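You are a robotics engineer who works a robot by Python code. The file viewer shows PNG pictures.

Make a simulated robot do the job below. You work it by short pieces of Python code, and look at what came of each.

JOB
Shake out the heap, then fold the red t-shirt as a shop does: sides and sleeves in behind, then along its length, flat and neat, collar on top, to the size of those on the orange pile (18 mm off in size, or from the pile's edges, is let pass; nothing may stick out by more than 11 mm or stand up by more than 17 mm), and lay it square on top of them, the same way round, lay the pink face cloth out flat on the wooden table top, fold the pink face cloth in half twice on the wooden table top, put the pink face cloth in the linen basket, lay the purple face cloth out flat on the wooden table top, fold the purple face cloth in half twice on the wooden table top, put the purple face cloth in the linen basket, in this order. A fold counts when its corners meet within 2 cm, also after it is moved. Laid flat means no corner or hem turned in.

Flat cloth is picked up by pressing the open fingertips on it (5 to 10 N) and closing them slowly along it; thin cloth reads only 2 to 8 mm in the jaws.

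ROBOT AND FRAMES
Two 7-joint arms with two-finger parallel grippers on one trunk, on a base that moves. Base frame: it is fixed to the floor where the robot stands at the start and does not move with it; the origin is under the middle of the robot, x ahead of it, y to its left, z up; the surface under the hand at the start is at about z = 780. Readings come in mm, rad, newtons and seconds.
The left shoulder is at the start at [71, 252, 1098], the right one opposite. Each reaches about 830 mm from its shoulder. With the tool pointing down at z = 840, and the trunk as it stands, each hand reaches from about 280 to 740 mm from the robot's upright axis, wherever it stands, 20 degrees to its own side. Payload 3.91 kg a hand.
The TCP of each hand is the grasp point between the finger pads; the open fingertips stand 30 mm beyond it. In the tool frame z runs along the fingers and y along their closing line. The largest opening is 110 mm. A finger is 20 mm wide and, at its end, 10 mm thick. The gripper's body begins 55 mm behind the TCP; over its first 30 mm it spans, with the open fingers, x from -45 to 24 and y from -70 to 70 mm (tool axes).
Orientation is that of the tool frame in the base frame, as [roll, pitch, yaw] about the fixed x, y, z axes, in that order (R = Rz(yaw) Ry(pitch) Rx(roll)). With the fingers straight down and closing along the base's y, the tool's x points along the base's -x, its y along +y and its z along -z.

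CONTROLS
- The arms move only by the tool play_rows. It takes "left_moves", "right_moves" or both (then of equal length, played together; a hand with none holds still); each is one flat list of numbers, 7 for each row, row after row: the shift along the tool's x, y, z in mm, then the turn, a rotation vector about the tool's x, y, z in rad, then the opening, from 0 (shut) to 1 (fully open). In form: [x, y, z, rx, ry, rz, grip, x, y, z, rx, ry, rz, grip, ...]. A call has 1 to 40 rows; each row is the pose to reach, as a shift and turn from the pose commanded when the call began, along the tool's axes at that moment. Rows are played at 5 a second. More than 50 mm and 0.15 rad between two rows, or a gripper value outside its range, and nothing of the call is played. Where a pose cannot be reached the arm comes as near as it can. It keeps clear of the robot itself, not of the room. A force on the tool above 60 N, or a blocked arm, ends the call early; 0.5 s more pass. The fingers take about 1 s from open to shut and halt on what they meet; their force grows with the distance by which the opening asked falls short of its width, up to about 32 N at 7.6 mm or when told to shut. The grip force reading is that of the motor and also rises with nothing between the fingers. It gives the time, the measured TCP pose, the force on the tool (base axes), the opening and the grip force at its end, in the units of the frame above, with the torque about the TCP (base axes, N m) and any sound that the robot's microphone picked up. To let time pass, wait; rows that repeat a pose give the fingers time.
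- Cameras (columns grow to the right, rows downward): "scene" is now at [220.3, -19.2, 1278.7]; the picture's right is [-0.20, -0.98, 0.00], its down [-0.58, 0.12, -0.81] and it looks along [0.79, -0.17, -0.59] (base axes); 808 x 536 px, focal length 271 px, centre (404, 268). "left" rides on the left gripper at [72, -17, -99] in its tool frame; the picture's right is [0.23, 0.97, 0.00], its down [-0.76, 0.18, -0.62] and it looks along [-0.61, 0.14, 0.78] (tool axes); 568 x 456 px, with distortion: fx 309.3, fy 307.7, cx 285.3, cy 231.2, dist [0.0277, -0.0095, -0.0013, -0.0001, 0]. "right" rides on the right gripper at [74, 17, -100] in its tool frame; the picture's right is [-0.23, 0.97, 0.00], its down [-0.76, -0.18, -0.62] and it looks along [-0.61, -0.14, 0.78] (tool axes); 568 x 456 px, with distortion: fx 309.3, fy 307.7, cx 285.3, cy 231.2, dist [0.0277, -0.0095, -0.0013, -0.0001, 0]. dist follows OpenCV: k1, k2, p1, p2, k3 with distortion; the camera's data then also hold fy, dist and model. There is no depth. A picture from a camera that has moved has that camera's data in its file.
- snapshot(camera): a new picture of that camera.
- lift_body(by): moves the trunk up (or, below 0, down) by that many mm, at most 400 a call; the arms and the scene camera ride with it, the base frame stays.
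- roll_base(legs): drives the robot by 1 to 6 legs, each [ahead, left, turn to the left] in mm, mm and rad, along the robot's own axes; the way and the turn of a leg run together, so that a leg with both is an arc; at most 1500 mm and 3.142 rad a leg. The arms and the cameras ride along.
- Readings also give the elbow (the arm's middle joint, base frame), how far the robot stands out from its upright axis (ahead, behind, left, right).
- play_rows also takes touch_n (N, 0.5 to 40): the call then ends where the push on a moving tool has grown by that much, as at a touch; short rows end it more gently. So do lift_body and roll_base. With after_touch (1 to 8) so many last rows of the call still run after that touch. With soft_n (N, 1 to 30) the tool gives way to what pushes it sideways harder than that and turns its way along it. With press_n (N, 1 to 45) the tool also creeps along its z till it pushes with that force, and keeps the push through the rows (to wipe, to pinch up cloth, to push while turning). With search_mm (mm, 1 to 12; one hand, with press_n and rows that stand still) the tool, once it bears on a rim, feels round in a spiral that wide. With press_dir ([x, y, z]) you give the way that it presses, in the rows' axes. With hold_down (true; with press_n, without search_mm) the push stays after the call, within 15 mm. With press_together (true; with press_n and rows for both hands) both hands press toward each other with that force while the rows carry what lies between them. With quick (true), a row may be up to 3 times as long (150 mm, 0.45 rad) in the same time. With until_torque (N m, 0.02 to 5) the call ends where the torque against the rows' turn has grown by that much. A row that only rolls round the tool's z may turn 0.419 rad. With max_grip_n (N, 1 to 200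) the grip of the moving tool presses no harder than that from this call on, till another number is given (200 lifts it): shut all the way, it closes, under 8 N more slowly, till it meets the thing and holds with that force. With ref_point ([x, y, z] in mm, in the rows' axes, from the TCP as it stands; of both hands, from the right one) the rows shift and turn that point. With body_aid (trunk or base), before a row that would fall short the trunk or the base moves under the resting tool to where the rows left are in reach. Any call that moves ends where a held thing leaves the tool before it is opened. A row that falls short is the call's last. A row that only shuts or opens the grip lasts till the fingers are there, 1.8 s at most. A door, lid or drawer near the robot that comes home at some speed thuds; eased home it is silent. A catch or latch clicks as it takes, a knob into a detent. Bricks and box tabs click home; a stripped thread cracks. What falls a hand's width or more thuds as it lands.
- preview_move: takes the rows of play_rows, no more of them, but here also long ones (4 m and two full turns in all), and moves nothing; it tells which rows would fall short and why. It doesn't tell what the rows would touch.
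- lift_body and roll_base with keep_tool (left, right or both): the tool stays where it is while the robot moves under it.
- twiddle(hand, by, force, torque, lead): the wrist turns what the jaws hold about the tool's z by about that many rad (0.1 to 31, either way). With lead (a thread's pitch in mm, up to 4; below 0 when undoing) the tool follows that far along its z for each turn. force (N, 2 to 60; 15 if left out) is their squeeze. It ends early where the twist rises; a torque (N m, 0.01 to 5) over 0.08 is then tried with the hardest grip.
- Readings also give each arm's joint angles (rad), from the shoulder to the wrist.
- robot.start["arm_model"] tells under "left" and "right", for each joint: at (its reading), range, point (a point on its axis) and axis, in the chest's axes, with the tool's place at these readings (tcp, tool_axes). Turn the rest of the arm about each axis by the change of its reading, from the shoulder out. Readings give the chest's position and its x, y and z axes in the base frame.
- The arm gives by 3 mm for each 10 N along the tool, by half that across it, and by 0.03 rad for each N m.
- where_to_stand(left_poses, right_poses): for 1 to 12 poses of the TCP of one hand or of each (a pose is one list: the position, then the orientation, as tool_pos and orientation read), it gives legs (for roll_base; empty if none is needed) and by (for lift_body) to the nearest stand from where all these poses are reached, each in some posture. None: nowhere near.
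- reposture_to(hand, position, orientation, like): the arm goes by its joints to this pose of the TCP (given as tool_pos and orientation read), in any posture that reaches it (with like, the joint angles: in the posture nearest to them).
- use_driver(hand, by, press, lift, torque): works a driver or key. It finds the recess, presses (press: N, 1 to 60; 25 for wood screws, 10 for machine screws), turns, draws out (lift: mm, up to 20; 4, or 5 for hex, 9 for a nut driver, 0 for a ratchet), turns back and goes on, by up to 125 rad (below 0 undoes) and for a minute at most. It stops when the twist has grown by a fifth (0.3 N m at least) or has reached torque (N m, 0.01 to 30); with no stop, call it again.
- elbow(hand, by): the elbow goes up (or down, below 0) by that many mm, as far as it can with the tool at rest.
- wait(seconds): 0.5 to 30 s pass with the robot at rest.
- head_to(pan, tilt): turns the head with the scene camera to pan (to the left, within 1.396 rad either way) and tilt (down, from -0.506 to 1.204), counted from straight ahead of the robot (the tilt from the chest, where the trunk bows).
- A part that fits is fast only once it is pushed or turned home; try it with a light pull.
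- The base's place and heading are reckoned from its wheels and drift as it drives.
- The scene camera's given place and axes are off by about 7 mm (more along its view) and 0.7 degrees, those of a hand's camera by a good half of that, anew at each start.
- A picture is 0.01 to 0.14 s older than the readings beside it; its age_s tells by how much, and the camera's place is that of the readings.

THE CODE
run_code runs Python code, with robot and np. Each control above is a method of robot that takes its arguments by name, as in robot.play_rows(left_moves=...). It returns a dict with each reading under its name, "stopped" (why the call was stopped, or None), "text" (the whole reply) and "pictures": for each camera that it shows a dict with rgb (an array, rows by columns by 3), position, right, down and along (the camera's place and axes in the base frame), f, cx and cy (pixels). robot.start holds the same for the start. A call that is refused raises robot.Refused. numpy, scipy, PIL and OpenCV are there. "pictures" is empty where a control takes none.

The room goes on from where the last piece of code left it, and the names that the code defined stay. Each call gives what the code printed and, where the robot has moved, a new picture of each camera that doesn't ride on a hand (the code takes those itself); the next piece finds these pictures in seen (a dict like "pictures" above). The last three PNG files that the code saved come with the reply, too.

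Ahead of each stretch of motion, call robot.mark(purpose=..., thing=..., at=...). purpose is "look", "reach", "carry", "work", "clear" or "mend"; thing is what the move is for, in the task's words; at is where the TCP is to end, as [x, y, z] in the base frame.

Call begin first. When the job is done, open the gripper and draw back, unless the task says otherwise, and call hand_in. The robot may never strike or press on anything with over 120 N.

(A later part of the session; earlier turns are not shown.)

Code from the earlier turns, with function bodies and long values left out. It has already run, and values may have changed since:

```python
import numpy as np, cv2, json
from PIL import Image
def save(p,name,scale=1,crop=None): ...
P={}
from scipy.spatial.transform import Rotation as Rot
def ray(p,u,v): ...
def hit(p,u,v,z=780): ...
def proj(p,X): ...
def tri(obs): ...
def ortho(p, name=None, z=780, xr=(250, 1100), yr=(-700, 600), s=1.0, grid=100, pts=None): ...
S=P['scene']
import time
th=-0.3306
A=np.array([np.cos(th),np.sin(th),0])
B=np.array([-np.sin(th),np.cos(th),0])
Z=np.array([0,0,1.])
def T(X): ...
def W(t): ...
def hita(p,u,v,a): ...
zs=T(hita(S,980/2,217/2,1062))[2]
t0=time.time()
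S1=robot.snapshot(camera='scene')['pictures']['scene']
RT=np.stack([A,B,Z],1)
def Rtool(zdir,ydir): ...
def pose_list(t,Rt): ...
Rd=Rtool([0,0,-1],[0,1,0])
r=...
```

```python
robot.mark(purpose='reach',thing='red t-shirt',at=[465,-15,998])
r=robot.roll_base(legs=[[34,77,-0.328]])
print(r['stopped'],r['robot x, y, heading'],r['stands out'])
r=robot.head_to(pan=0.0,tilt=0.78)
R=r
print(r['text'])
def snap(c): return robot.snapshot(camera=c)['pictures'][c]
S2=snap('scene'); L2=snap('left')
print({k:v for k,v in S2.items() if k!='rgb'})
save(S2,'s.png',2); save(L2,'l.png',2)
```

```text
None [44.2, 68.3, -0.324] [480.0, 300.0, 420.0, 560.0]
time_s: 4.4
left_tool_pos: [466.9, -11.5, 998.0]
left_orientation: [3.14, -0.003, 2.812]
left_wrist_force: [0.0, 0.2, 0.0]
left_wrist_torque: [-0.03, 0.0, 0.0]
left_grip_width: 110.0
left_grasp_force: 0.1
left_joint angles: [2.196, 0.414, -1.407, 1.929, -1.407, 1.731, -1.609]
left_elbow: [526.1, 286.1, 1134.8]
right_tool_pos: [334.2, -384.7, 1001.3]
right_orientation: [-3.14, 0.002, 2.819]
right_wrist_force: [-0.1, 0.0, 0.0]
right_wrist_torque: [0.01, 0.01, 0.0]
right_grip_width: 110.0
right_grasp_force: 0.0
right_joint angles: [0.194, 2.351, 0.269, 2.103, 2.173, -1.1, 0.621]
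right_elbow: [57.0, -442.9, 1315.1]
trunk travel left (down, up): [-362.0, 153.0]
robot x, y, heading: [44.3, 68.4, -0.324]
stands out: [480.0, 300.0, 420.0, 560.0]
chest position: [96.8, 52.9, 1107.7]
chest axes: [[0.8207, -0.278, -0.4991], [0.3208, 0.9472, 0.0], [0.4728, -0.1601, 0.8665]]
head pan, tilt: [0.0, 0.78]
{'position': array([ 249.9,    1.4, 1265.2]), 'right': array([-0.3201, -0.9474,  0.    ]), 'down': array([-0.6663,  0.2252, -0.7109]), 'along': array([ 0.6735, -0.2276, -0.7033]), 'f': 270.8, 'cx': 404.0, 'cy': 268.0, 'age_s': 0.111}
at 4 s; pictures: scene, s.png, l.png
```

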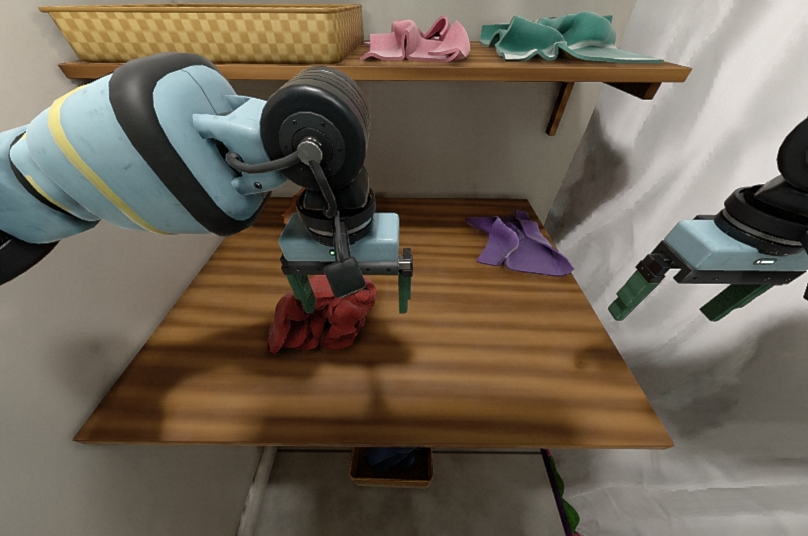

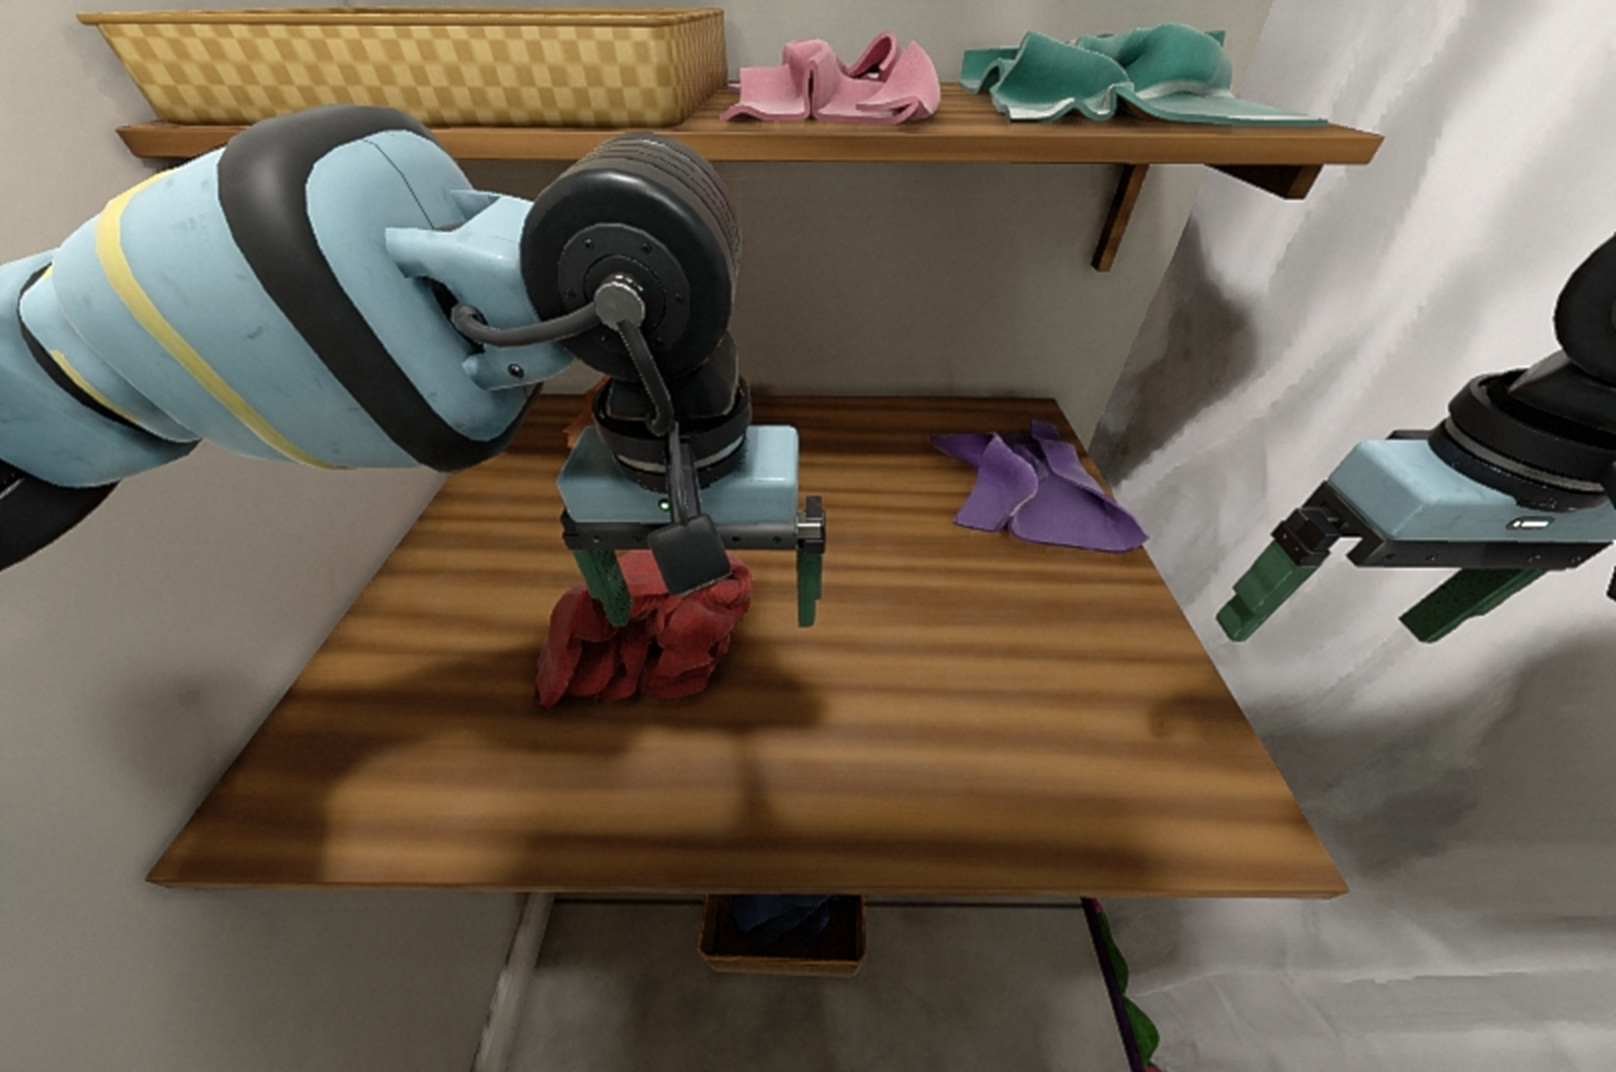

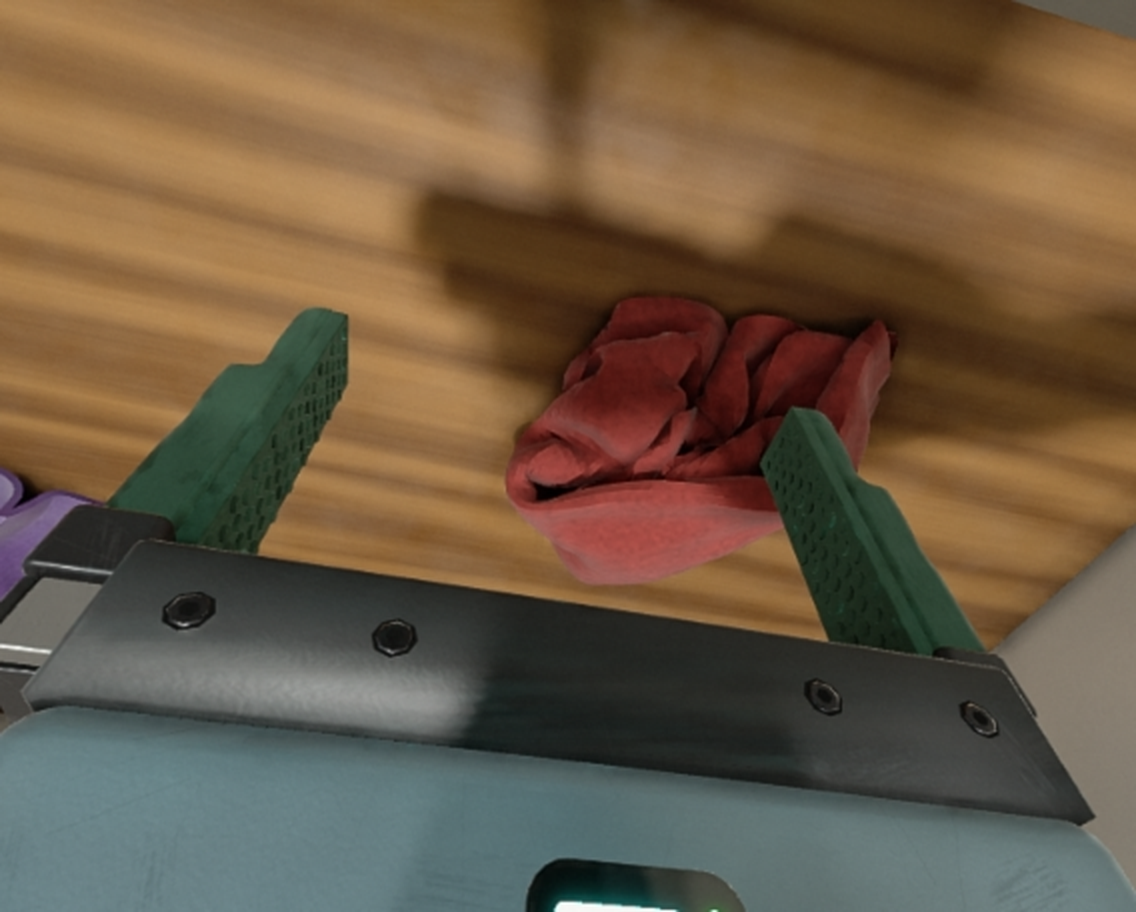

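```python
for n,(u,v) in dict(FL=(147,879),FR=(1347,889),BR=(1055,399),Bm=(560,395)).items():
    print(n,T(hit(S2,u/2,v/2)).round())
X,e=tri([(S2,543/2,706/2),(L2,879/2,322/2),(P['left'],135+997/5,160+275/5),(S1,235+170/7,115+740/7)]); print('corner',T(X).round(),e)
X,e=tri([(L2,879/2,322/2),(P['left'],135+997/5,160+275/5)]); print('corner',T(X).round(),e)
X,e=tri([(S2,117/2,129/2),(S,306/2,245/2)]); print('shelf FL',T(X).round(),e)
X,e=tri([(S2,722/2,117/2),(S,777/2,246/2)]); print('pink L',T(X).round(),e)
for z in (1180,1190,1200):
    print(z,T(hit(S2,117/2,129/2,z)).round(),T(hit(S2,1384/2,136/2,z)).round(),T(hit(S2,950/2,83/2,z)).round())
for z in (0,100,200):
    print('floor basket',z,T(hit(S2,703/2,955/2,z)).round(),T(hit(S2,863/2,958/2,z)).round())
save(S2,'c1.png',7,(255,265,385,365))
save(L2,'c2.png',5,(240,135,460,300))
save(S2,'c3.png',7,(335,435,450,500))
```

```text
FL [345. 596. 780.]
FR [ 343. -331.  780.]
BR [1062. -336.  780.]
Bm [1071.  515.  780.]
corner [475. 318. 801.] [9.7, 5.9, 7.5, 3.7]
corner [488. 337. 760.] [0.5, 0.5]
shelf FL [ 683.  548. 1204.] [1.0, 1.0]
pink L [ 775.  153. 1199.] [0.6, 0.6]
1180 [ 857.  728. 1180.] [ 826. -423. 1180.] [1255. -118. 1180.]
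1190 [ 784.  652. 1190.] [ 757. -364. 1190.] [1136.  -95. 1190.]
1200 [ 712.  577. 1200.] [ 688. -304. 1200.] [1016.  -71. 1200.]
floor basket 0 [403. 279.   0.] [400. -19.   0.]
floor basket 100 [390. 263. 100.] [387. -11. 100.]
floor basket 200 [377. 248. 200.] [374.  -3. 200.]
at 4 s; pictures: c1.png, c2.png, c3.png
```

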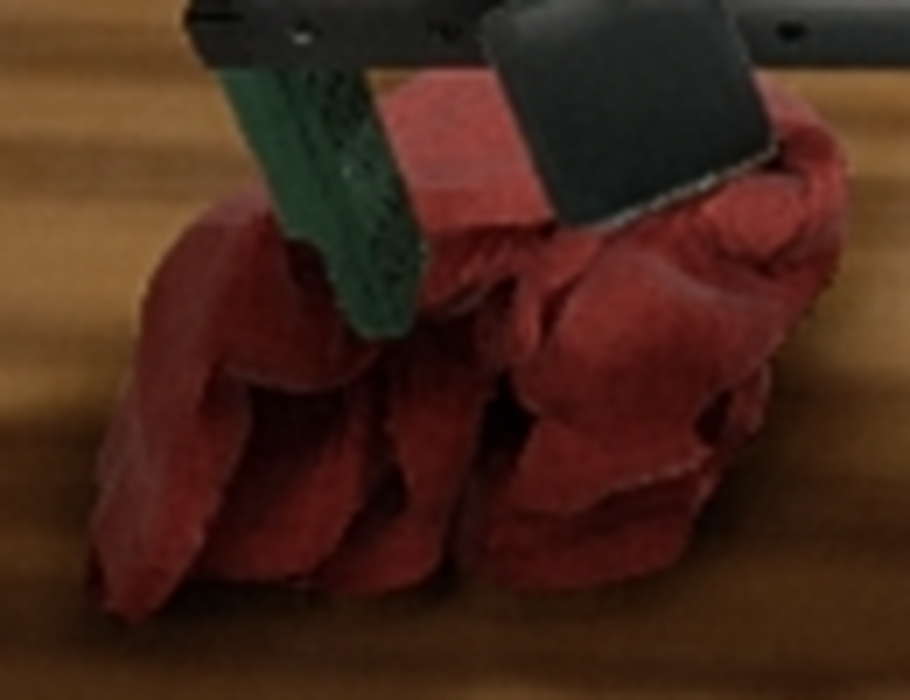

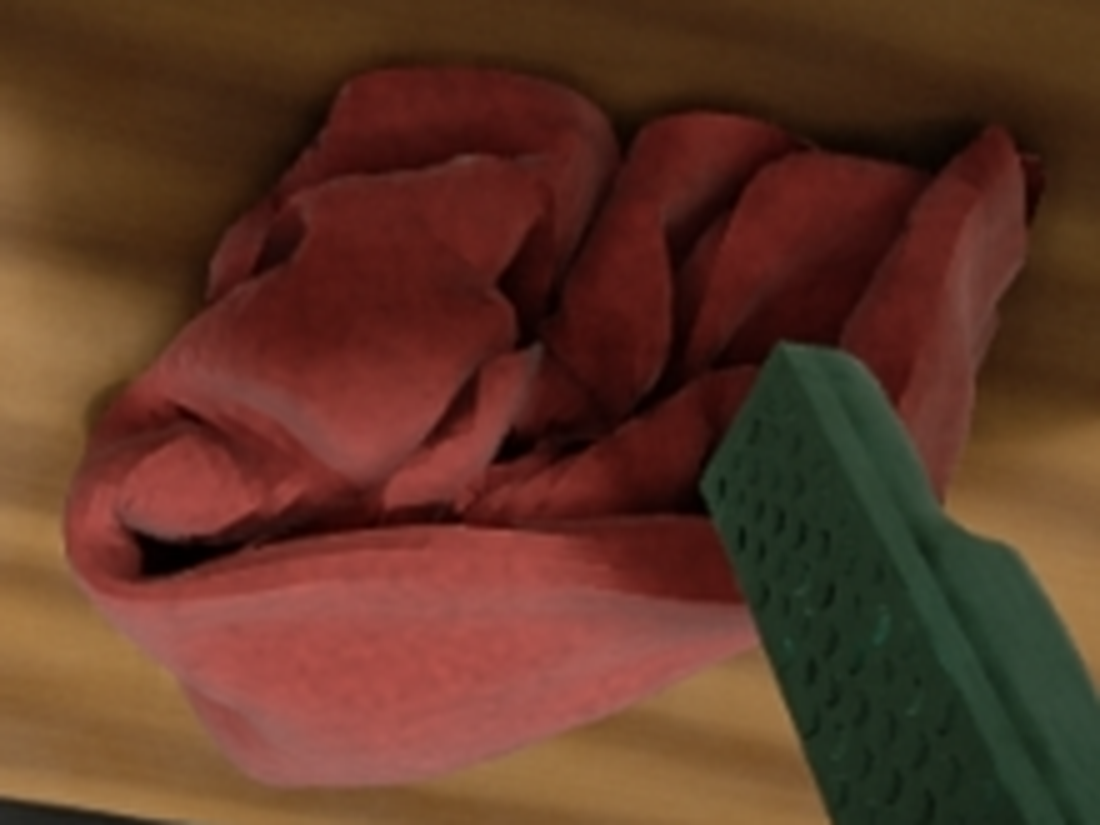

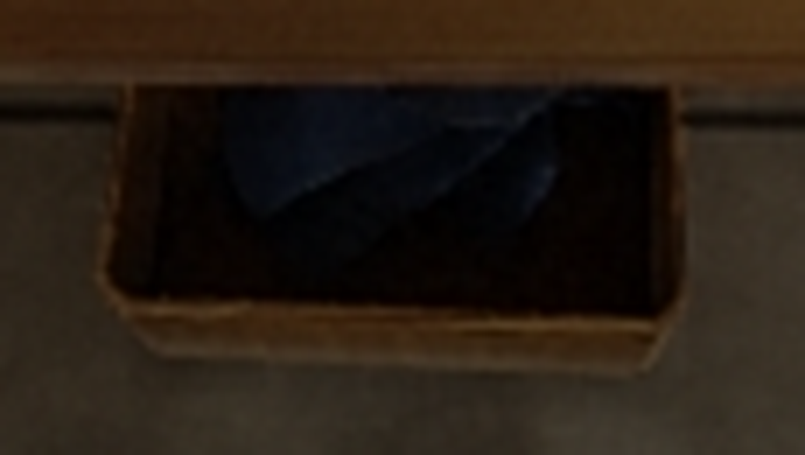

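```python
from scipy.interpolate import CubicSpline, PchipInterpolator
from scipy.spatial.transform import Slerp
np.set_printoptions(suppress=True,precision=2,linewidth=150)
def meas(h,r=None):
    r=r or R
    return RT.T@np.array(r[h+'_tool_pos']), RT.T@Rot.from_euler('xyz',r[h+'_orientation']).as_matrix()
cmd={h:meas(h) for h in ('left','right')}
grip={'left':1.0,'right':1.0}
def resync(hs=('left','right')):
    for h in hs: cmd[h]=meas(h)
def status(r=None):
    r=r or R
    print('t',r['time_s'],'stopped',r['stopped'])
    for h in ('left','right'):
        p,M=meas(h,r)
        print(' ',h,p.round(1),'z',M[:,2].round(2),'y',M[:,1].round(2),'w',r[h+'_grip_width'],'gf',r[h+'_grasp_force'],'F',(RT.T@np.array(r[h+'_wrist_force'])).round(1),'elb',T(r[h+'_elbow']).round(),'q',np.array(r[h+'_joint angles']).round(2))
def ori(yaw=0,tilt=0,tdir=0):
    """fingers down, closing along b, turned by yaw (deg) about z; then the fingers lean by tilt (deg) toward direction tdir (deg from a toward b)"""
    M=Rot.from_euler('z',yaw,degrees=True).as_matrix()@Rd
    d=np.array([np.cos(np.radians(tdir)),np.sin(np.radians(tdir)),0]); ax=np.cross([0,0,-1],d)
    return Rot.from_rotvec(ax*np.radians(tilt)).as_matrix()@M
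def tip(p,M,off=30): return np.array(p,float)-M[:,2]*off
def plan(wps,v=200,w=0.6,ease=0.3,nmin=2,lin=False):
    hs=list(wps); n=len(wps[hs[0]]); Pp={};Rr={};G={}
    for h in hs:
        ps=[cmd[h][0]];rs=[cmd[h][1]];gs=[grip[h]]
        for wp in wps[h]:
            wp=tuple(wp)+(None,)*(3-len(wp))
            ps.append(ps[-1] if wp[0] is None else np.array(wp[0],float)); rs.append(rs[-1] if wp[1] is None else wp[1]); gs.append(gs[-1] if wp[2] is None else wp[2])
        Pp[h]=np.array(ps);Rr[h]=Rot.from_matrix(np.array(rs));G[h]=np.array(gs)
    dt=np.zeros(n)
    for h in hs:
        dt=np.maximum(dt,np.linalg.norm(np.diff(Pp[h],axis=0),axis=1)/v)
        dt=np.maximum(dt,(Rr[h][:-1].inv()*Rr[h][1:]).magnitude()/w)
    dt=np.maximum(dt,0.02); ts=np.r_[0,np.cumsum(dt)]
    N=max(nmin,int(np.ceil((ts[-1]+ease)/0.2)))
    while True:
        u=np.linspace(0,1,1001); e=min(0.5,max(1e-3,ease/(N*0.2)))
        vel=np.minimum(1,np.minimum(u,1-u)/e); s=np.cumsum(vel); s=(s-s[0])/(s[-1]-s[0])
        tt=np.clip(np.interp(np.arange(1,N+1)/N,u,s)*ts[-1],0,ts[-1]); out={}; ok=True
        for h in hs:
            if lin or n==1: pp=np.stack([np.interp(tt,ts,Pp[h][:,i]) for i in range(3)],1)
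            else: pp=PchipInterpolator(ts,Pp[h])(tt)
            rr=Slerp(ts,Rr[h])(tt); gg=np.interp(tt,ts,G[h])
            out[h]=[(pp[i],rr[i].as_matrix(),float(np.clip(gg[i],0,1))) for i in range(N)]
            al=[cmd[h]]+out[h]
            for q0,q1 in zip(al[:-1],al[1:]):
                if np.linalg.norm(q1[0]-q0[0])>49 or Rot.from_matrix(q0[1].T@q1[1]).magnitude()>0.147: ok=False
        if ok: return out
        N+=1
def torows(h,seq):
    p0,M0=cmd[h]; o=[]
    for p,M,g in seq: o+=list(M0.T@(p-p0))+list(Rot.from_matrix(M0.T@M).as_rotvec())+[g]
    return [float(x) for x in o]
def prev(seqs):
    N=len(next(iter(seqs.values()))); idx=np.unique(np.linspace(0,N-1,min(N,40)).round().astype(int))
    r=robot.preview_move(**{h+'_moves':torows(h,[s[i] for i in idx]) for h,s in seqs.items()}); return r['text']
def play(seqs,quiet=False,**kw):
    global R
    N=len(next(iter(seqs.values())))
    for i in range(0,N,40):
        R=robot.play_rows(**{h+'_moves':torows(h,s[i:i+40]) for h,s in seqs.items()},**kw)
        for h,s in seqs.items():
            last=s[i:i+40][-1]; cmd[h]=(last[0],last[1]); grip[h]=last[2]
            p,M=meas(h)
            if R['stopped'] or 'press_n' in kw or np.linalg.norm(p-last[0])>6 or Rot.from_matrix(M.T@last[1]).magnitude()>0.04:
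                if not R['stopped'] and 'press_n' not in kw: print('off',h,(p-last[0]).round(1),Rot.from_matrix(M.T@last[1]).magnitude())
                cmd[h]=(p,M if Rot.from_matrix(M.T@last[1]).magnitude()>0.02 else last[1])
        extra=[l for l in R['text'].split('\n') if not any(l.startswith(k) for k in ('time_s','left_','right_','trunk travel','robot x','stands out','chest','head pan'))]
        if extra: print('|'.join(extra))
        if R['stopped']: break
    if not quiet: status()
    return R
def go(left=None,right=None,v=200,w=0.6,ease=0.3,nmin=2,lin=False,dry=False,quiet=False,**kw):
    wps={h:x for h,x in (('left',left),('right',right)) if x}
    s=plan(wps,v,w,ease,nmin,lin)
    if dry: print(len(next(iter(s.values()))),'rows:',prev(s)); return s
    return play(s,quiet,**kw)
def mark(purpose,thing,t): robot.mark(purpose=purpose,thing=thing,at=[float(x) for x in W(t)])
def orthoT(p,name=None,z=780,ar=(300,1080),br=(-350,620),s=1.3,grid=50,pts=None,gain=1.0):
    xs=np.arange(ar[1],ar[0],-1/s); ys=np.arange(br[1],br[0],-1/s)
    X,Y=np.meshgrid(xs,ys,indexing='ij')
    uv=proj(p,np.stack([X,Y,np.full_like(X,z)],-1)@RT.T).astype(np.float32)
    im=cv2.remap(p['rgb'],uv[...,0],uv[...,1],cv2.INTER_CUBIC)
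    if gain!=1: im=np.clip(im.astype(float)*gain,0,255).astype(np.uint8)
    im=np.ascontiguousarray(im)
    if grid:
        ov=im.copy(); xsg=range(int(np.ceil(ar[0]/grid))*grid,int(ar[1])+1,grid); ysg=range(int(np.ceil(br[0]/grid))*grid,int(br[1])+1,grid)
        for x in xsg: r=int(round((ar[1]-x)*s)); cv2.line(ov,(0,r),(im.shape[1],r),(255,255,255),1)
        for y in ysg: c=int(round((br[1]-y)*s)); cv2.line(ov,(c,0),(c,im.shape[0]),(255,255,255),1)
        im=cv2.addWeighted(ov,0.22,im,0.78,0)
        for x in xsg: r=int(round((ar[1]-x)*s)); cv2.putText(im,str(x),(2,r-2),0,0.45,(0,255,255),1)
        for y in ysg: c=int(round((br[1]-y)*s)); cv2.putText(im,str(y),(c+2,12),0,0.45,(0,255,255),1)
    if pts is not None:
        for q in pts: cv2.circle(im,(int(round((br[1]-q[1])*s)),int(round((ar[1]-q[0])*s))),4,(0,255,0),1)
    if name: Image.fromarray(im).save(name)
    return im
def hT(p,u,v,z=780): return T(hit(p,u,v,z))
def pT(p,t): return proj(p,np.asarray(t,float)@RT.T)
def triT(obs):
    X,e=tri(obs); return T(X).round(1),e
status()
wl=[([480,322,905],ori(0),0.6)]
go(left=wl,dry=True)
mark('reach','red t-shirt',wl[-1][0])
go(left=wl)
L3=snap('left'); save(L3,'l.png',2); S3=snap('scene')
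```

```text
t 4.4 stopped None
  left [445.3 140.7 998. ] z [-0.  0. -1.] y [-0.  1.  0.] w 110.0 gf 0.1 F [-0.1  0.2  0. ] elb [ 405.  441. 1135.] q [ 2.2   0.41 -1.41  1.93 -1.41  1.73 -1.61]
  right [ 441.  -255.4 1001.3] z [ 0. -0. -1.] y [-0.01  1.   -0.  ] w 110.0 gf 0.0 F [-0.1 -0.   0. ] elb [ 198. -400. 1315.] q [ 0.19  2.35  0.27  2.1   2.17 -1.1   0.62]
7 rows: every row is in reach
left joints allow a turn about the tool's z of: [1.047, -4.887]|the left forearm leant on something, up to 27 N|stops so far: 1|stopped in row 6 (left hand): the arm was blocked (forearm on something outside); the commanded pose is now the measured one
t 5.9 stopped stopped in row 6 (left hand): the arm was blocked (forearm on something outside); the commanded pose is now the measured one
  left [466.8 250.4 939.9] z [-0.01  0.   -1.  ] y [0. 1. 0.] w 69.0 gf 0.1 F [ 0.2 -0.2  0.2] elb [ 356.  538. 1094.] q [ 2.07  0.74 -1.44  2.04 -1.53  1.68 -1.85]
  right [ 440.8 -256.8 1000.7] z [ 0. -0. -1.] y [-0.01  1.   -0.  ] w 110.0 gf 0.1 F [ 0.  -0.1  0. ] elb [ 198. -400. 1315.] q [ 0.19  2.35  0.27  2.1   2.17 -1.1   0.62]
at 6 s; pictures: scene, l.png
```

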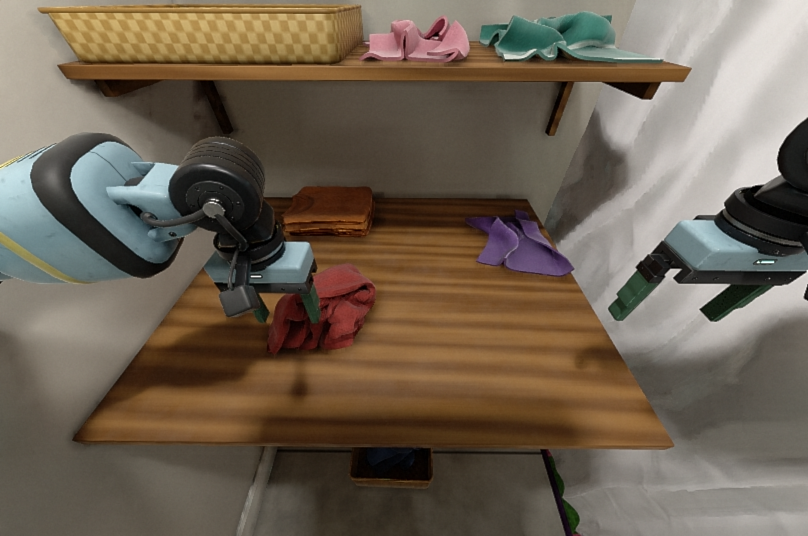

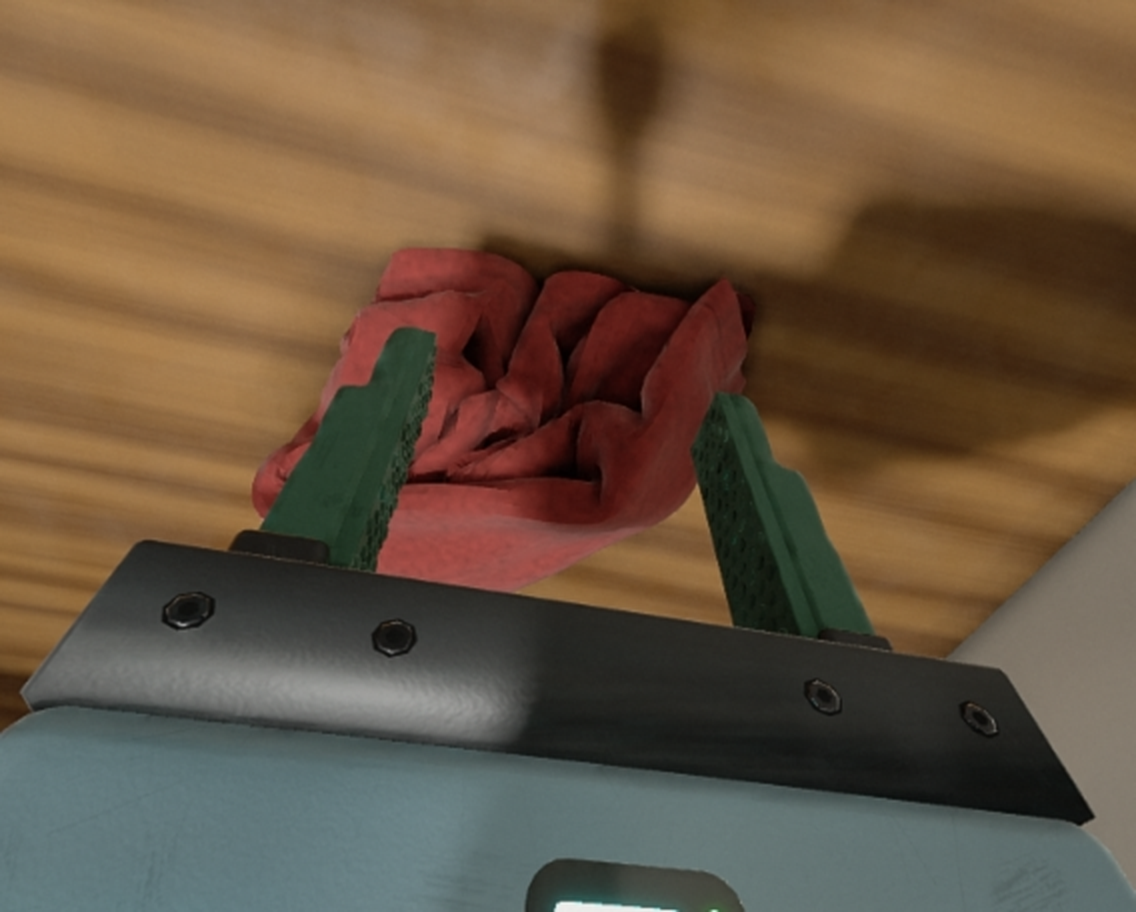

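```python
AM=robot.start['arm_model']
def chest(r=None):
    r=r or R
    return RT.T@np.array(r['chest position']), RT.T@np.array(r['chest axes']).T
def fk(h,q,ch=None):
    m=AM[h]; cp,cM=ch or chest()
    Rm=np.eye(3); t=np.zeros(3); pts=[]; axs=[]
    for i in range(7):
        p=Rm@np.array(m['point'][i])+t; a=Rm@np.array(m['axis'][i]); a/=np.linalg.norm(a)
        pts.append(p); axs.append(a)
        Ri=Rot.from_rotvec(a*(q[i]-m['at'][i])).as_matrix()
        Rm=Ri@Rm; t=Ri@(t-p)+p
    tcp=Rm@np.array(m['tcp'])+t; M=Rm@np.array(m['tool_axes']).T
    U,_,Vt=np.linalg.svd(cM@M)
    return cM@tcp+cp, U@Vt, np.array(pts)@cM.T+cp, np.array(axs)@cM.T
def jac(p,pts,axs): return np.vstack([np.cross(axs,p-pts).T/1000,axs.T])
def ik(h,q,pt,Mt,ch=None,it=30,Wt=np.ones(7)):
    q=np.array(q,float); lo,hi=np.array(AM[h]['range']).T
    for _ in range(it):
        p,M,pts,axs=fk(h,q,ch); e=np.r_[(pt-p)/1000,Rot.from_matrix(Mt@M.T).as_rotvec()]
        if np.linalg.norm(e[:3])<2e-4 and np.linalg.norm(e[3:])<1e-3: break
        J=jac(p,pts,axs); w=Wt.copy()
        for _k in range(2):
            dq=w*(J.T@np.linalg.solve((J*w)@J.T+1e-5*np.eye(6),e))
            bad=((q+dq>hi-0.02)&(dq>0))|((q+dq<lo+0.02)&(dq<0))
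            if not bad.any(): break
            w=w*np.where(bad,1e-3,1)
        s=np.abs(dq).max(); q=np.clip(q+dq*min(1,0.2/s),lo,hi)
    return q,np.linalg.norm(e[:3])*1000+np.linalg.norm(e[3:])*100
for h in ('left','right'):
    p,M,pts,axs=fk(h,R[h+'_joint angles']); print(h,p,meas(h)[0],'elb',pts[3],T(R[h+'_elbow']),'sh',pts[1],'wr',pts[5])
q=np.array(robot.start['left_joint angles']); p0,M0,_,_=fk('left',q); p1,M1=meas('left')
for s in np.linspace(0,1,8): q,e=ik('left',q,p0+(p1-p0)*s,M1)
print(q,fk('left',q)[2][3],R['left_joint angles'])
def swivel(h,q,ch=None,step=0.06,n=60):
    p0,M0,_,_=fk(h,q,ch); lo,hi=np.array(AM[h]['range']).T; res=[]
    for sg in (1,-1):
        qq=np.array(q,float); pn=None; o=[]
        for i in range(n):
            p,M,pts,axs=fk(h,qq,ch); nv=np.linalg.svd(jac(p,pts,axs))[2][-1]
            if pn is None: nv=nv*sg*np.sign(nv[0])
            elif nv@pn<0: nv=-nv
            pn=nv; qq=qq+nv*step
            if (qq>hi).any() or (qq<lo).any(): break
            qq,e=ik(h,qq,p0,M0,ch); o.append((qq,fk(h,qq,ch)[2][3]))
        res.append(o)
    return res[1][::-1]+res[0]
for qq,e in swivel('left',R['left_joint angles'])[::3]: print(qq,e.round())
print(R['robot x, y, heading'],T(list(R['robot x, y, heading'][:2])+[0]),R['stands out'])
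```

```text
left [466.62 250.41 940.38] [466.8  250.39 939.9 ] elb [ 355.71  535.83 1095.08] [ 355.72  537.69 1093.9 ] sh [  90.71  332.36 1098.12] wr [ 468.02  250.57 1130.37]
right [ 441.41 -256.65 1001.38] [ 440.83 -256.81 1000.7 ] elb [ 198.4  -402.47 1314.79] [ 197.68 -400.41 1315.1 ] sh [  92.68 -171.63 1097.51] wr [ 440.82 -256.6  1191.4 ]
[ 2.08  0.74 -1.46  2.04 -1.52  1.67 -1.85] [ 355.62  535.96 1098.45] [2.066, 0.74, -1.436, 2.037, -1.529, 1.684, -1.852]
[ 1.72  0.64 -1.01  2.04 -1.7   1.99 -1.87] [ 358.  513. 1010.]
[ 1.81  0.68 -1.12  2.04 -1.65  1.9  -1.86] [ 358.  522. 1033.]
[ 1.9   0.71 -1.24  2.04 -1.6   1.82 -1.85] [ 357.  529. 1056.]
[ 2.    0.73 -1.36  2.04 -1.56  1.74 -1.85] [ 357.  534. 1080.]
[ 2.13  0.74 -1.52  2.04 -1.5   1.63 -1.85] [ 355.  537. 1110.]
[ 2.23  0.74 -1.63  2.04 -1.46  1.55 -1.86] [ 353.  537. 1133.]
[ 2.33  0.74 -1.75  2.04 -1.41  1.47 -1.87] [ 350.  535. 1156.]
[ 2.43  0.72 -1.87  2.04 -1.37  1.39 -1.89] [ 347.  530. 1179.]
[ 2.53  0.69 -1.99  2.04 -1.32  1.31 -1.91] [ 344.  524. 1202.]
[ 2.62  0.65 -2.1   2.04 -1.27  1.23 -1.93] [ 340.  515. 1225.]
[ 2.7   0.61 -2.21  2.04 -1.21  1.15 -1.96] [ 336.  504. 1248.]
[ 2.78  0.55 -2.31  2.04 -1.14  1.06 -2.  ] [ 331.  489. 1269.]
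[ 2.85  0.49 -2.4   2.04 -1.06  0.98 -2.05] [ 325.  473. 1290.]
[ 2.91  0.43 -2.49  2.04 -0.98  0.9  -2.11] [ 320.  455. 1308.]
[44.3, 68.4, -0.324] [19.7  79.08  0.  ] [500.0, 300.0, 520.0, 570.0]
at 6 s; pictures: none, as the robot has not moved
```

```python
WALL=598
def dbox(p,lo,hi): return np.linalg.norm(np.maximum(0,np.maximum(np.array(lo)-p,p-np.array(hi))))
def spheres(h,q,ch=None):
    p,M,pts,axs=fk(h,q,ch); sh,el,wr=pts[1],pts[3],pts[5]; o=[]
    for s in (0,0.5): o.append(('upper',sh+(el-sh)*s,68))
    o.append(('elbow',el,66))
    for s,r in ((0.25,66),(0.5,66),(0.75,55)): o.append(('fore',el+(wr-el)*s,r))
    o.append(('wrist',wr,52)); o.append(('flange',p-M[:,2]*135,45))
    for y in (-45,45): o.append(('body',p+M@np.array([-10,y,-80]),32))
    o.append(('cam',p+M@np.array([76,-17 if h=='left' else 17,-104]),26))
    return o
def clear(h,q,ch=None):
    best={}
    for n,c,r in spheres(h,q,ch):
        for on,d in (('wall',WALL-c[1]),('back',1062-c[0]),('shelf',dbox(c,[712,-330,1165],[1062,600,1200])),('basket',dbox(c,[730,180,1197],[1062,600,1285])),('table',dbox(c,[343,-331,750],[1062,600,780]))):
            if on not in best or d-r<best[on][0]: best[on]=(d-r,n)
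    return best
def sim(seqs,ch=None,q0=None,verbose=True):
    worst=1e9; qs={}; allp={}
    for h,s in seqs.items():
        q=np.array((q0 or {}).get(h,R[h+'_joint angles'])); b={}; emax=0; allp[h]=[]
        for p,M,g in s:
            q,e=ik(h,q,p,M,ch); emax=max(emax,e); allp[h].append(q)
            for k,v in clear(h,q,ch).items():
                if k not in b or v[0]<b[k][0]: b[k]=v
        qs[h]=q; worst=min(worst,min(v[0] for v in b.values()))
        if verbose: print('  sim',h,'ikerr',round(emax,1),{k:(int(v[0]),v[1]) for k,v in b.items() if v[0]<80},'q',q,'elb',fk(h,q,ch)[2][3].round())
    if len(seqs)==2 and verbose:
        dm=min(min(np.linalg.norm(c1-c2)-r1-r2 for _,c1,r1 in spheres('left',ql,ch) for _,c2,r2 in spheres('right',qr,ch)) for ql,qr in zip(allp['left'],allp['right']))
        print('  arm-arm',round(dm))
    return worst,qs
def go(left=None,right=None,v=200,w=0.6,ease=0.3,nmin=2,lin=False,dry=False,quiet=False,margin=12,**kw):
    wps={h:x for h,x in (('left',left),('right',right)) if x}
    s=plan(wps,v,w,ease,nmin,lin)
    worst,qs=sim(s,verbose=dry or not quiet)
    pv=prev(s)
    if dry: print(len(next(iter(s.values()))),'rows:',pv); return s
    if worst<margin: raise RuntimeError('clearance %.0f'%worst)
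    if 'every row is in reach' not in pv and not kw.pop('force',False): raise RuntimeError(pv)
    kw.pop('force',None)
    return play(s,quiet,**kw)
X,e=triT([(L3,724/2,279/2),(L2,879/2,322/2),(P['left'],135+997/5,160+275/5)]); print(X,e)
X,e=triT([(L3,724/2,279/2),(S3,543/2,706/2)]); print(X,e)
for z in (780,790,800,810): print(z,hT(L3,724/2,279/2,z),hT(S3,543/2,706/2,z))
cp,cM=chest()
for db in (-80,-110,-140):
    ch=(cp+np.array([0,db,0]),cM)
    s=plan({'left':[([480,325,830],ori(0),0.6)]})
    print(db); sim(s,ch)
```

```text
[479.2 323.7 780.6] [1.5, 1.9, 2.3]
[453.9 298.5 854.1] [1.7, 1.7]
780 [479.4  322.31 780.  ] [491.71 339.16 780.  ]
790 [476.12 318.92 790.  ] [486.44 333.84 790.  ]
800 [472.84 315.54 800.  ] [481.17 328.52 800.  ]
810 [469.55 312.15 810.  ] [475.9 323.2 810. ]
-80
  sim left ikerr 0.0 {'wall': (-5, 'elbow')} q [ 1.86  1.11 -1.53  1.97 -1.73  1.46 -2.28] elb [ 260.  538. 1059.]
-110
  sim left ikerr 0.0 {'wall': (14, 'elbow')} q [ 1.86  1.17 -1.52  1.95 -1.72  1.45 -2.36] elb [ 243.  518. 1063.]
-140
  sim left ikerr 0.2 {'wall': (36, 'elbow')} q [ 1.85  1.22 -1.52  1.91 -1.71  1.43 -2.45] elb [ 227.  496. 1066.]
at 6 s; pictures: none, as the robot has not moved
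```

```python
mark('mend','red t-shirt',cmd['left'][0])
R=robot.roll_base(legs=[[0,-140,0]],keep_tool='left')
resync(); status(); print(R['robot x, y, heading'],T(list(R['robot x, y, heading'][:2])+[0]),R['stands out'])
wl=[([484,318,870],ori(0),0.5)]
mark('reach','red t-shirt',wl[-1][0])
go(left=wl)
L4=snap('left'); S4=snap('scene')
save(L4,'l.png',2)
```

```text
t 8.0 stopped stopped in leg 1: the robot was blocked (the scanner: something stands in an arm's way); the commanded pose is now the measured one
  left [466.8 251.4 940. ] z [-0.01 -0.   -1.  ] y [ 0.  1. -0.] w 69.0 gf 0.0 F [-0.   0.1  0. ] elb [ 353.  536. 1094.] q [ 2.06  0.75 -1.44  2.04 -1.53  1.68 -1.86]
  right [ 440.7 -259.9 1001.2] z [ 0. -0. -1.] y [-0.01  1.   -0.  ] w 110.0 gf 0.1 F [ 0.2 -0.2  0.2] elb [ 198. -405. 1315.] q [ 0.19  2.35  0.27  2.1   2.17 -1.1   0.62]
[44.0, 64.5, -0.324] [20.68 75.29  0.  ] [500.0, 300.0, 520.0, 560.0]
  sim left ikerr 0.0 {'wall': (-43, 'elbow')} q [ 1.94  0.91 -1.5   2.01 -1.68  1.56 -2.06] elb [ 314.  576. 1066.]
Traceback (most recent call last):
  File "code11", line 7, in <module>
    go(left=wl)
    ~~^^^^^^^^^
  File "code10", line 39, in go
    if worst<margin: raise RuntimeError('clearance %.0f'%worst)
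                     ^^^^^^^^^^^^^^^^^^^^^^^^^^^^^^^^^^^^^^^^^^
RuntimeError: clearance -44
at 8 s; pictures: scene
```

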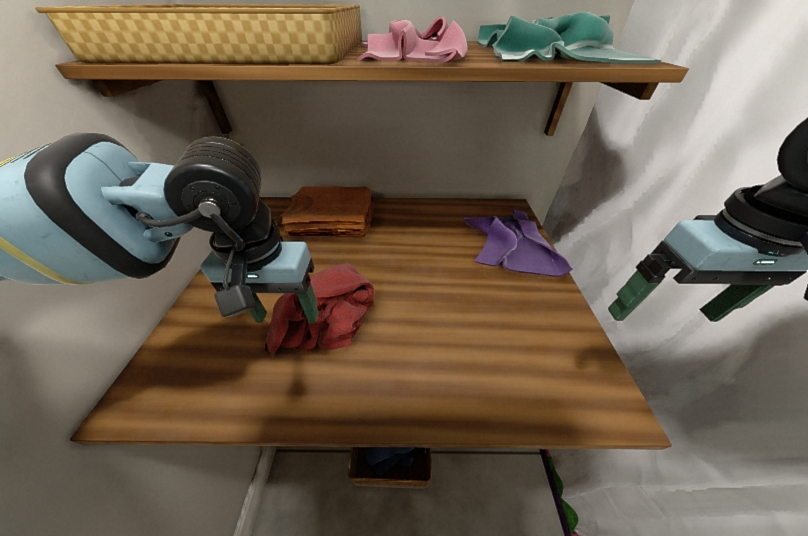

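```python
mark('mend','red t-shirt',cmd['left'][0]+np.array([0,-135,0]))
R=robot.roll_base(legs=[[0,-135,0]])
resync(); status(); print(R['robot x, y, heading'],T(list(R['robot x, y, heading'][:2])+[0]),R['stands out'])
S4=snap('scene')
wl=[([484,318,880],ori(0),0.5)]
go(left=wl,dry=True)
wl=[([484,318,880],ori(0,15,90),0.5)]
go(left=wl,dry=True)
save(S4,'s.png',2)
```

```text
t 9.7 stopped stopped in leg 1: the robot was blocked (the scanner: something stands in an arm's way); the commanded pose is now the measured one
  left [466.8 251.4 940. ] z [-0.01 -0.   -1.  ] y [ 0.  1. -0.] w 69.0 gf 0.1 F [-0.2  0.2  0. ] elb [ 353.  536. 1094.] q [ 2.06  0.75 -1.44  2.04 -1.53  1.68 -1.86]
  right [ 440.8 -259.9 1001.2] z [ 0. -0. -1.] y [-0.01  1.   -0.  ] w 110.0 gf 0.1 F [ 0.3 -0.1  0.2] elb [ 198. -405. 1315.] q [ 0.19  2.35  0.27  2.1   2.17 -1.1   0.62]
[44.0, 64.5, -0.324] [20.68 75.29  0.  ] [500.0, 300.0, 520.0, 560.0]
  sim left ikerr 0.0 {'wall': (-43, 'elbow')} q [ 1.96  0.92 -1.49  2.01 -1.66  1.58 -2.06] elb [ 314.  576. 1070.]
4 rows: every row is in reach
  sim left ikerr 0.2 {'wall': (-12, 'elbow')} q [ 2.03  0.79 -1.6   1.99 -1.74  1.77 -1.95] elb [ 346.  544. 1080.]
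4 rows: every row is in reach
at 10 s; pictures: scene, s.png
```

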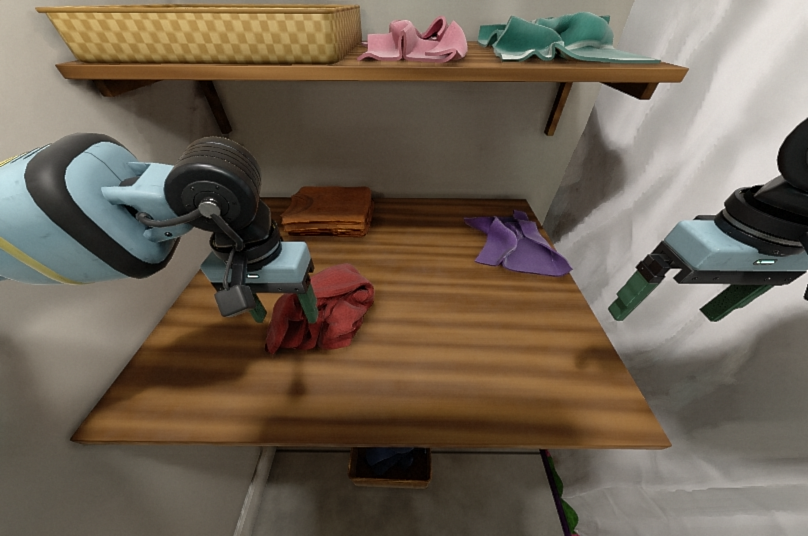

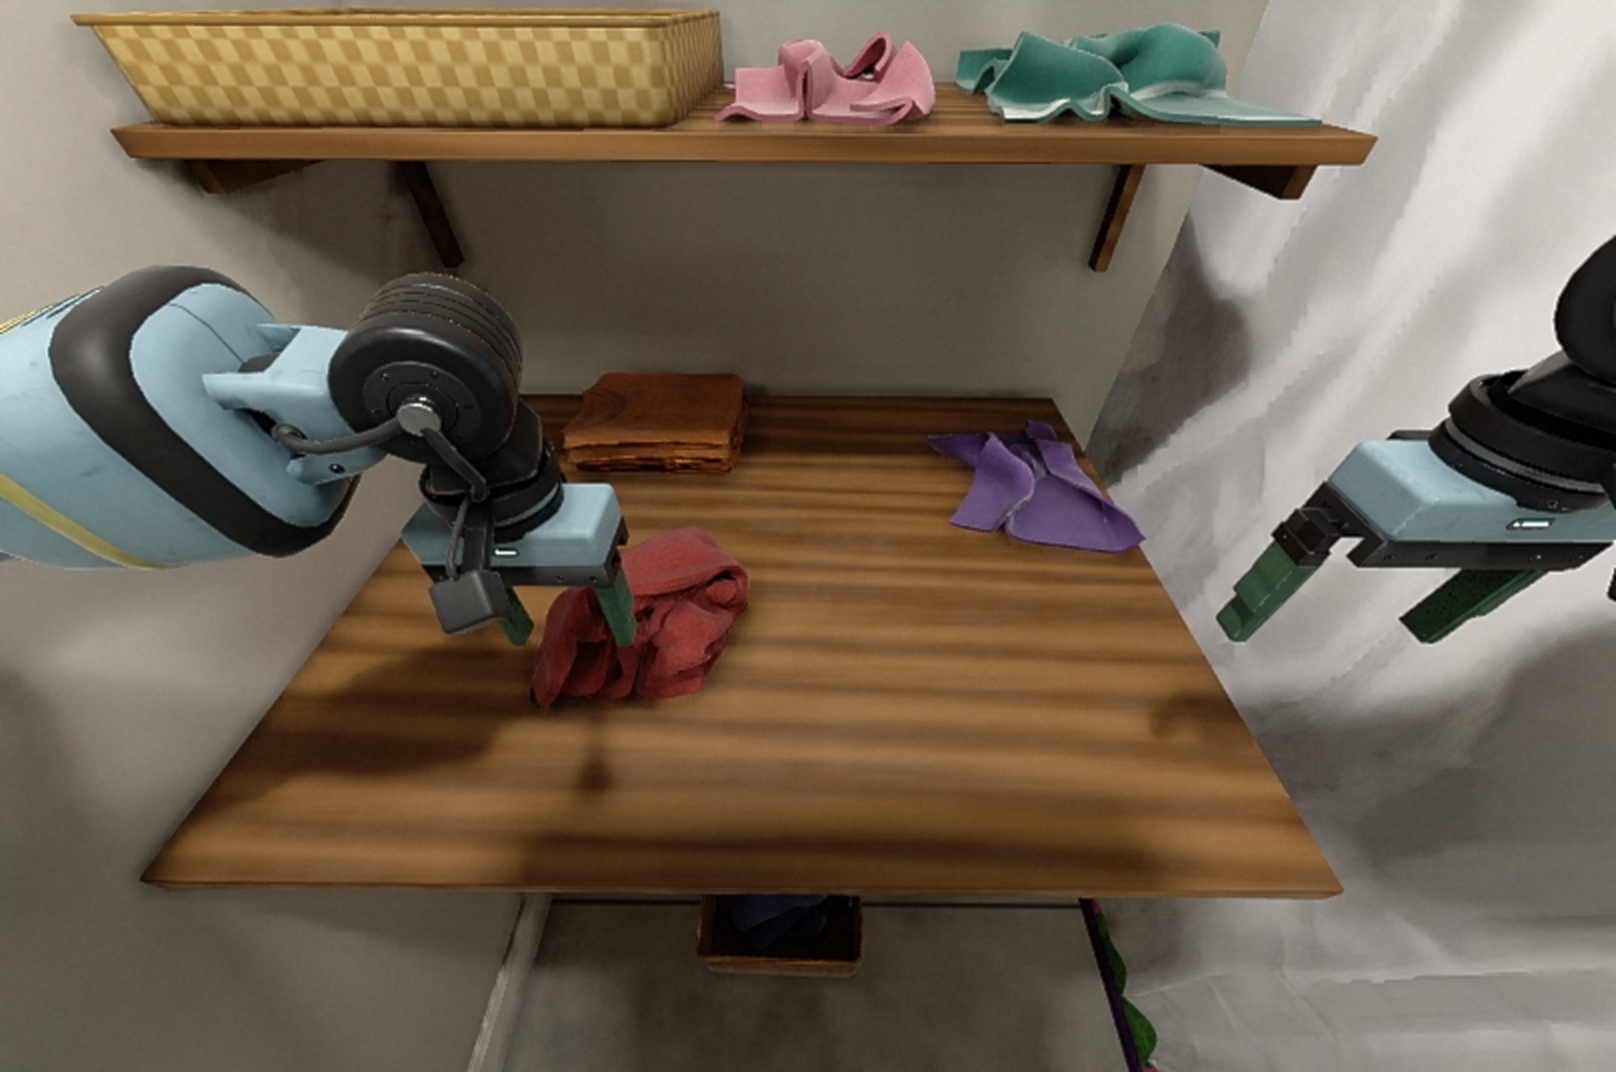

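```python
def rotview(p,ref):
    v,u=np.mgrid[0:536,0:808].astype(float)
    d=((u-ref['cx'])/ref['f'])[...,None]*ref['right']+((v-ref['cy'])/ref['f'])[...,None]*ref['down']+ref['along']
    uv=proj(p,np.array(p['position'])+d*1e5).astype(np.float32)
    return cv2.remap(p['rgb'],uv[...,0],uv[...,1],cv2.INTER_CUBIC)
a=rotview(S,S4); b=S4['rgb']
Image.fromarray(np.hstack([a[:,500:],b[:,500:]])).resize((308*4,536*2)).save('c1.png')
R4=snap('right'); save(R4,'r.png',2)
print(R['text'])
```

```text
time_s: 9.7
left_tool_pos: [523.1, 86.3, 940.0]
left_orientation: [-3.14, -0.007, 2.81]
left_wrist_force: [-0.1, 0.2, 0.0]
left_wrist_torque: [-0.03, -0.02, 0.0]
left_grip_width: 69.0
left_grasp_force: 0.1
left_joint angles: [2.065, 0.752, -1.435, 2.039, -1.529, 1.684, -1.859]
left_elbow: [507.9, 392.1, 1093.9]
right_tool_pos: [332.6, -388.9, 1001.2]
right_orientation: [-3.14, 0.002, 2.819]
right_wrist_force: [0.2, -0.2, 0.2]
right_wrist_torque: [0.03, 0.02, 0.01]
right_grip_width: 110.0
right_grasp_force: 0.1
right_joint angles: [0.194, 2.351, 0.269, 2.103, 2.173, -1.1, 0.621]
right_elbow: [55.9, -447.0, 1315.0]
trunk travel left (down, up): [-362.0, 152.0]
robot x, y, heading: [44.0, 64.5, -0.324]
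stands out: [500.0, 300.0, 520.0, 560.0]
chest position: [95.4, 49.0, 1107.5]
chest axes: [[0.8207, -0.2782, -0.499], [0.3212, 0.947, 0.0003], [0.4725, -0.1606, 0.8666]]
head pan, tilt: [0.0, 0.78]
stops so far: 3
stopped in leg 1: the robot was blocked (the scanner: something stands in an arm's way); the commanded pose is now the measured one
at 10 s; pictures: c1.png, r.png
```

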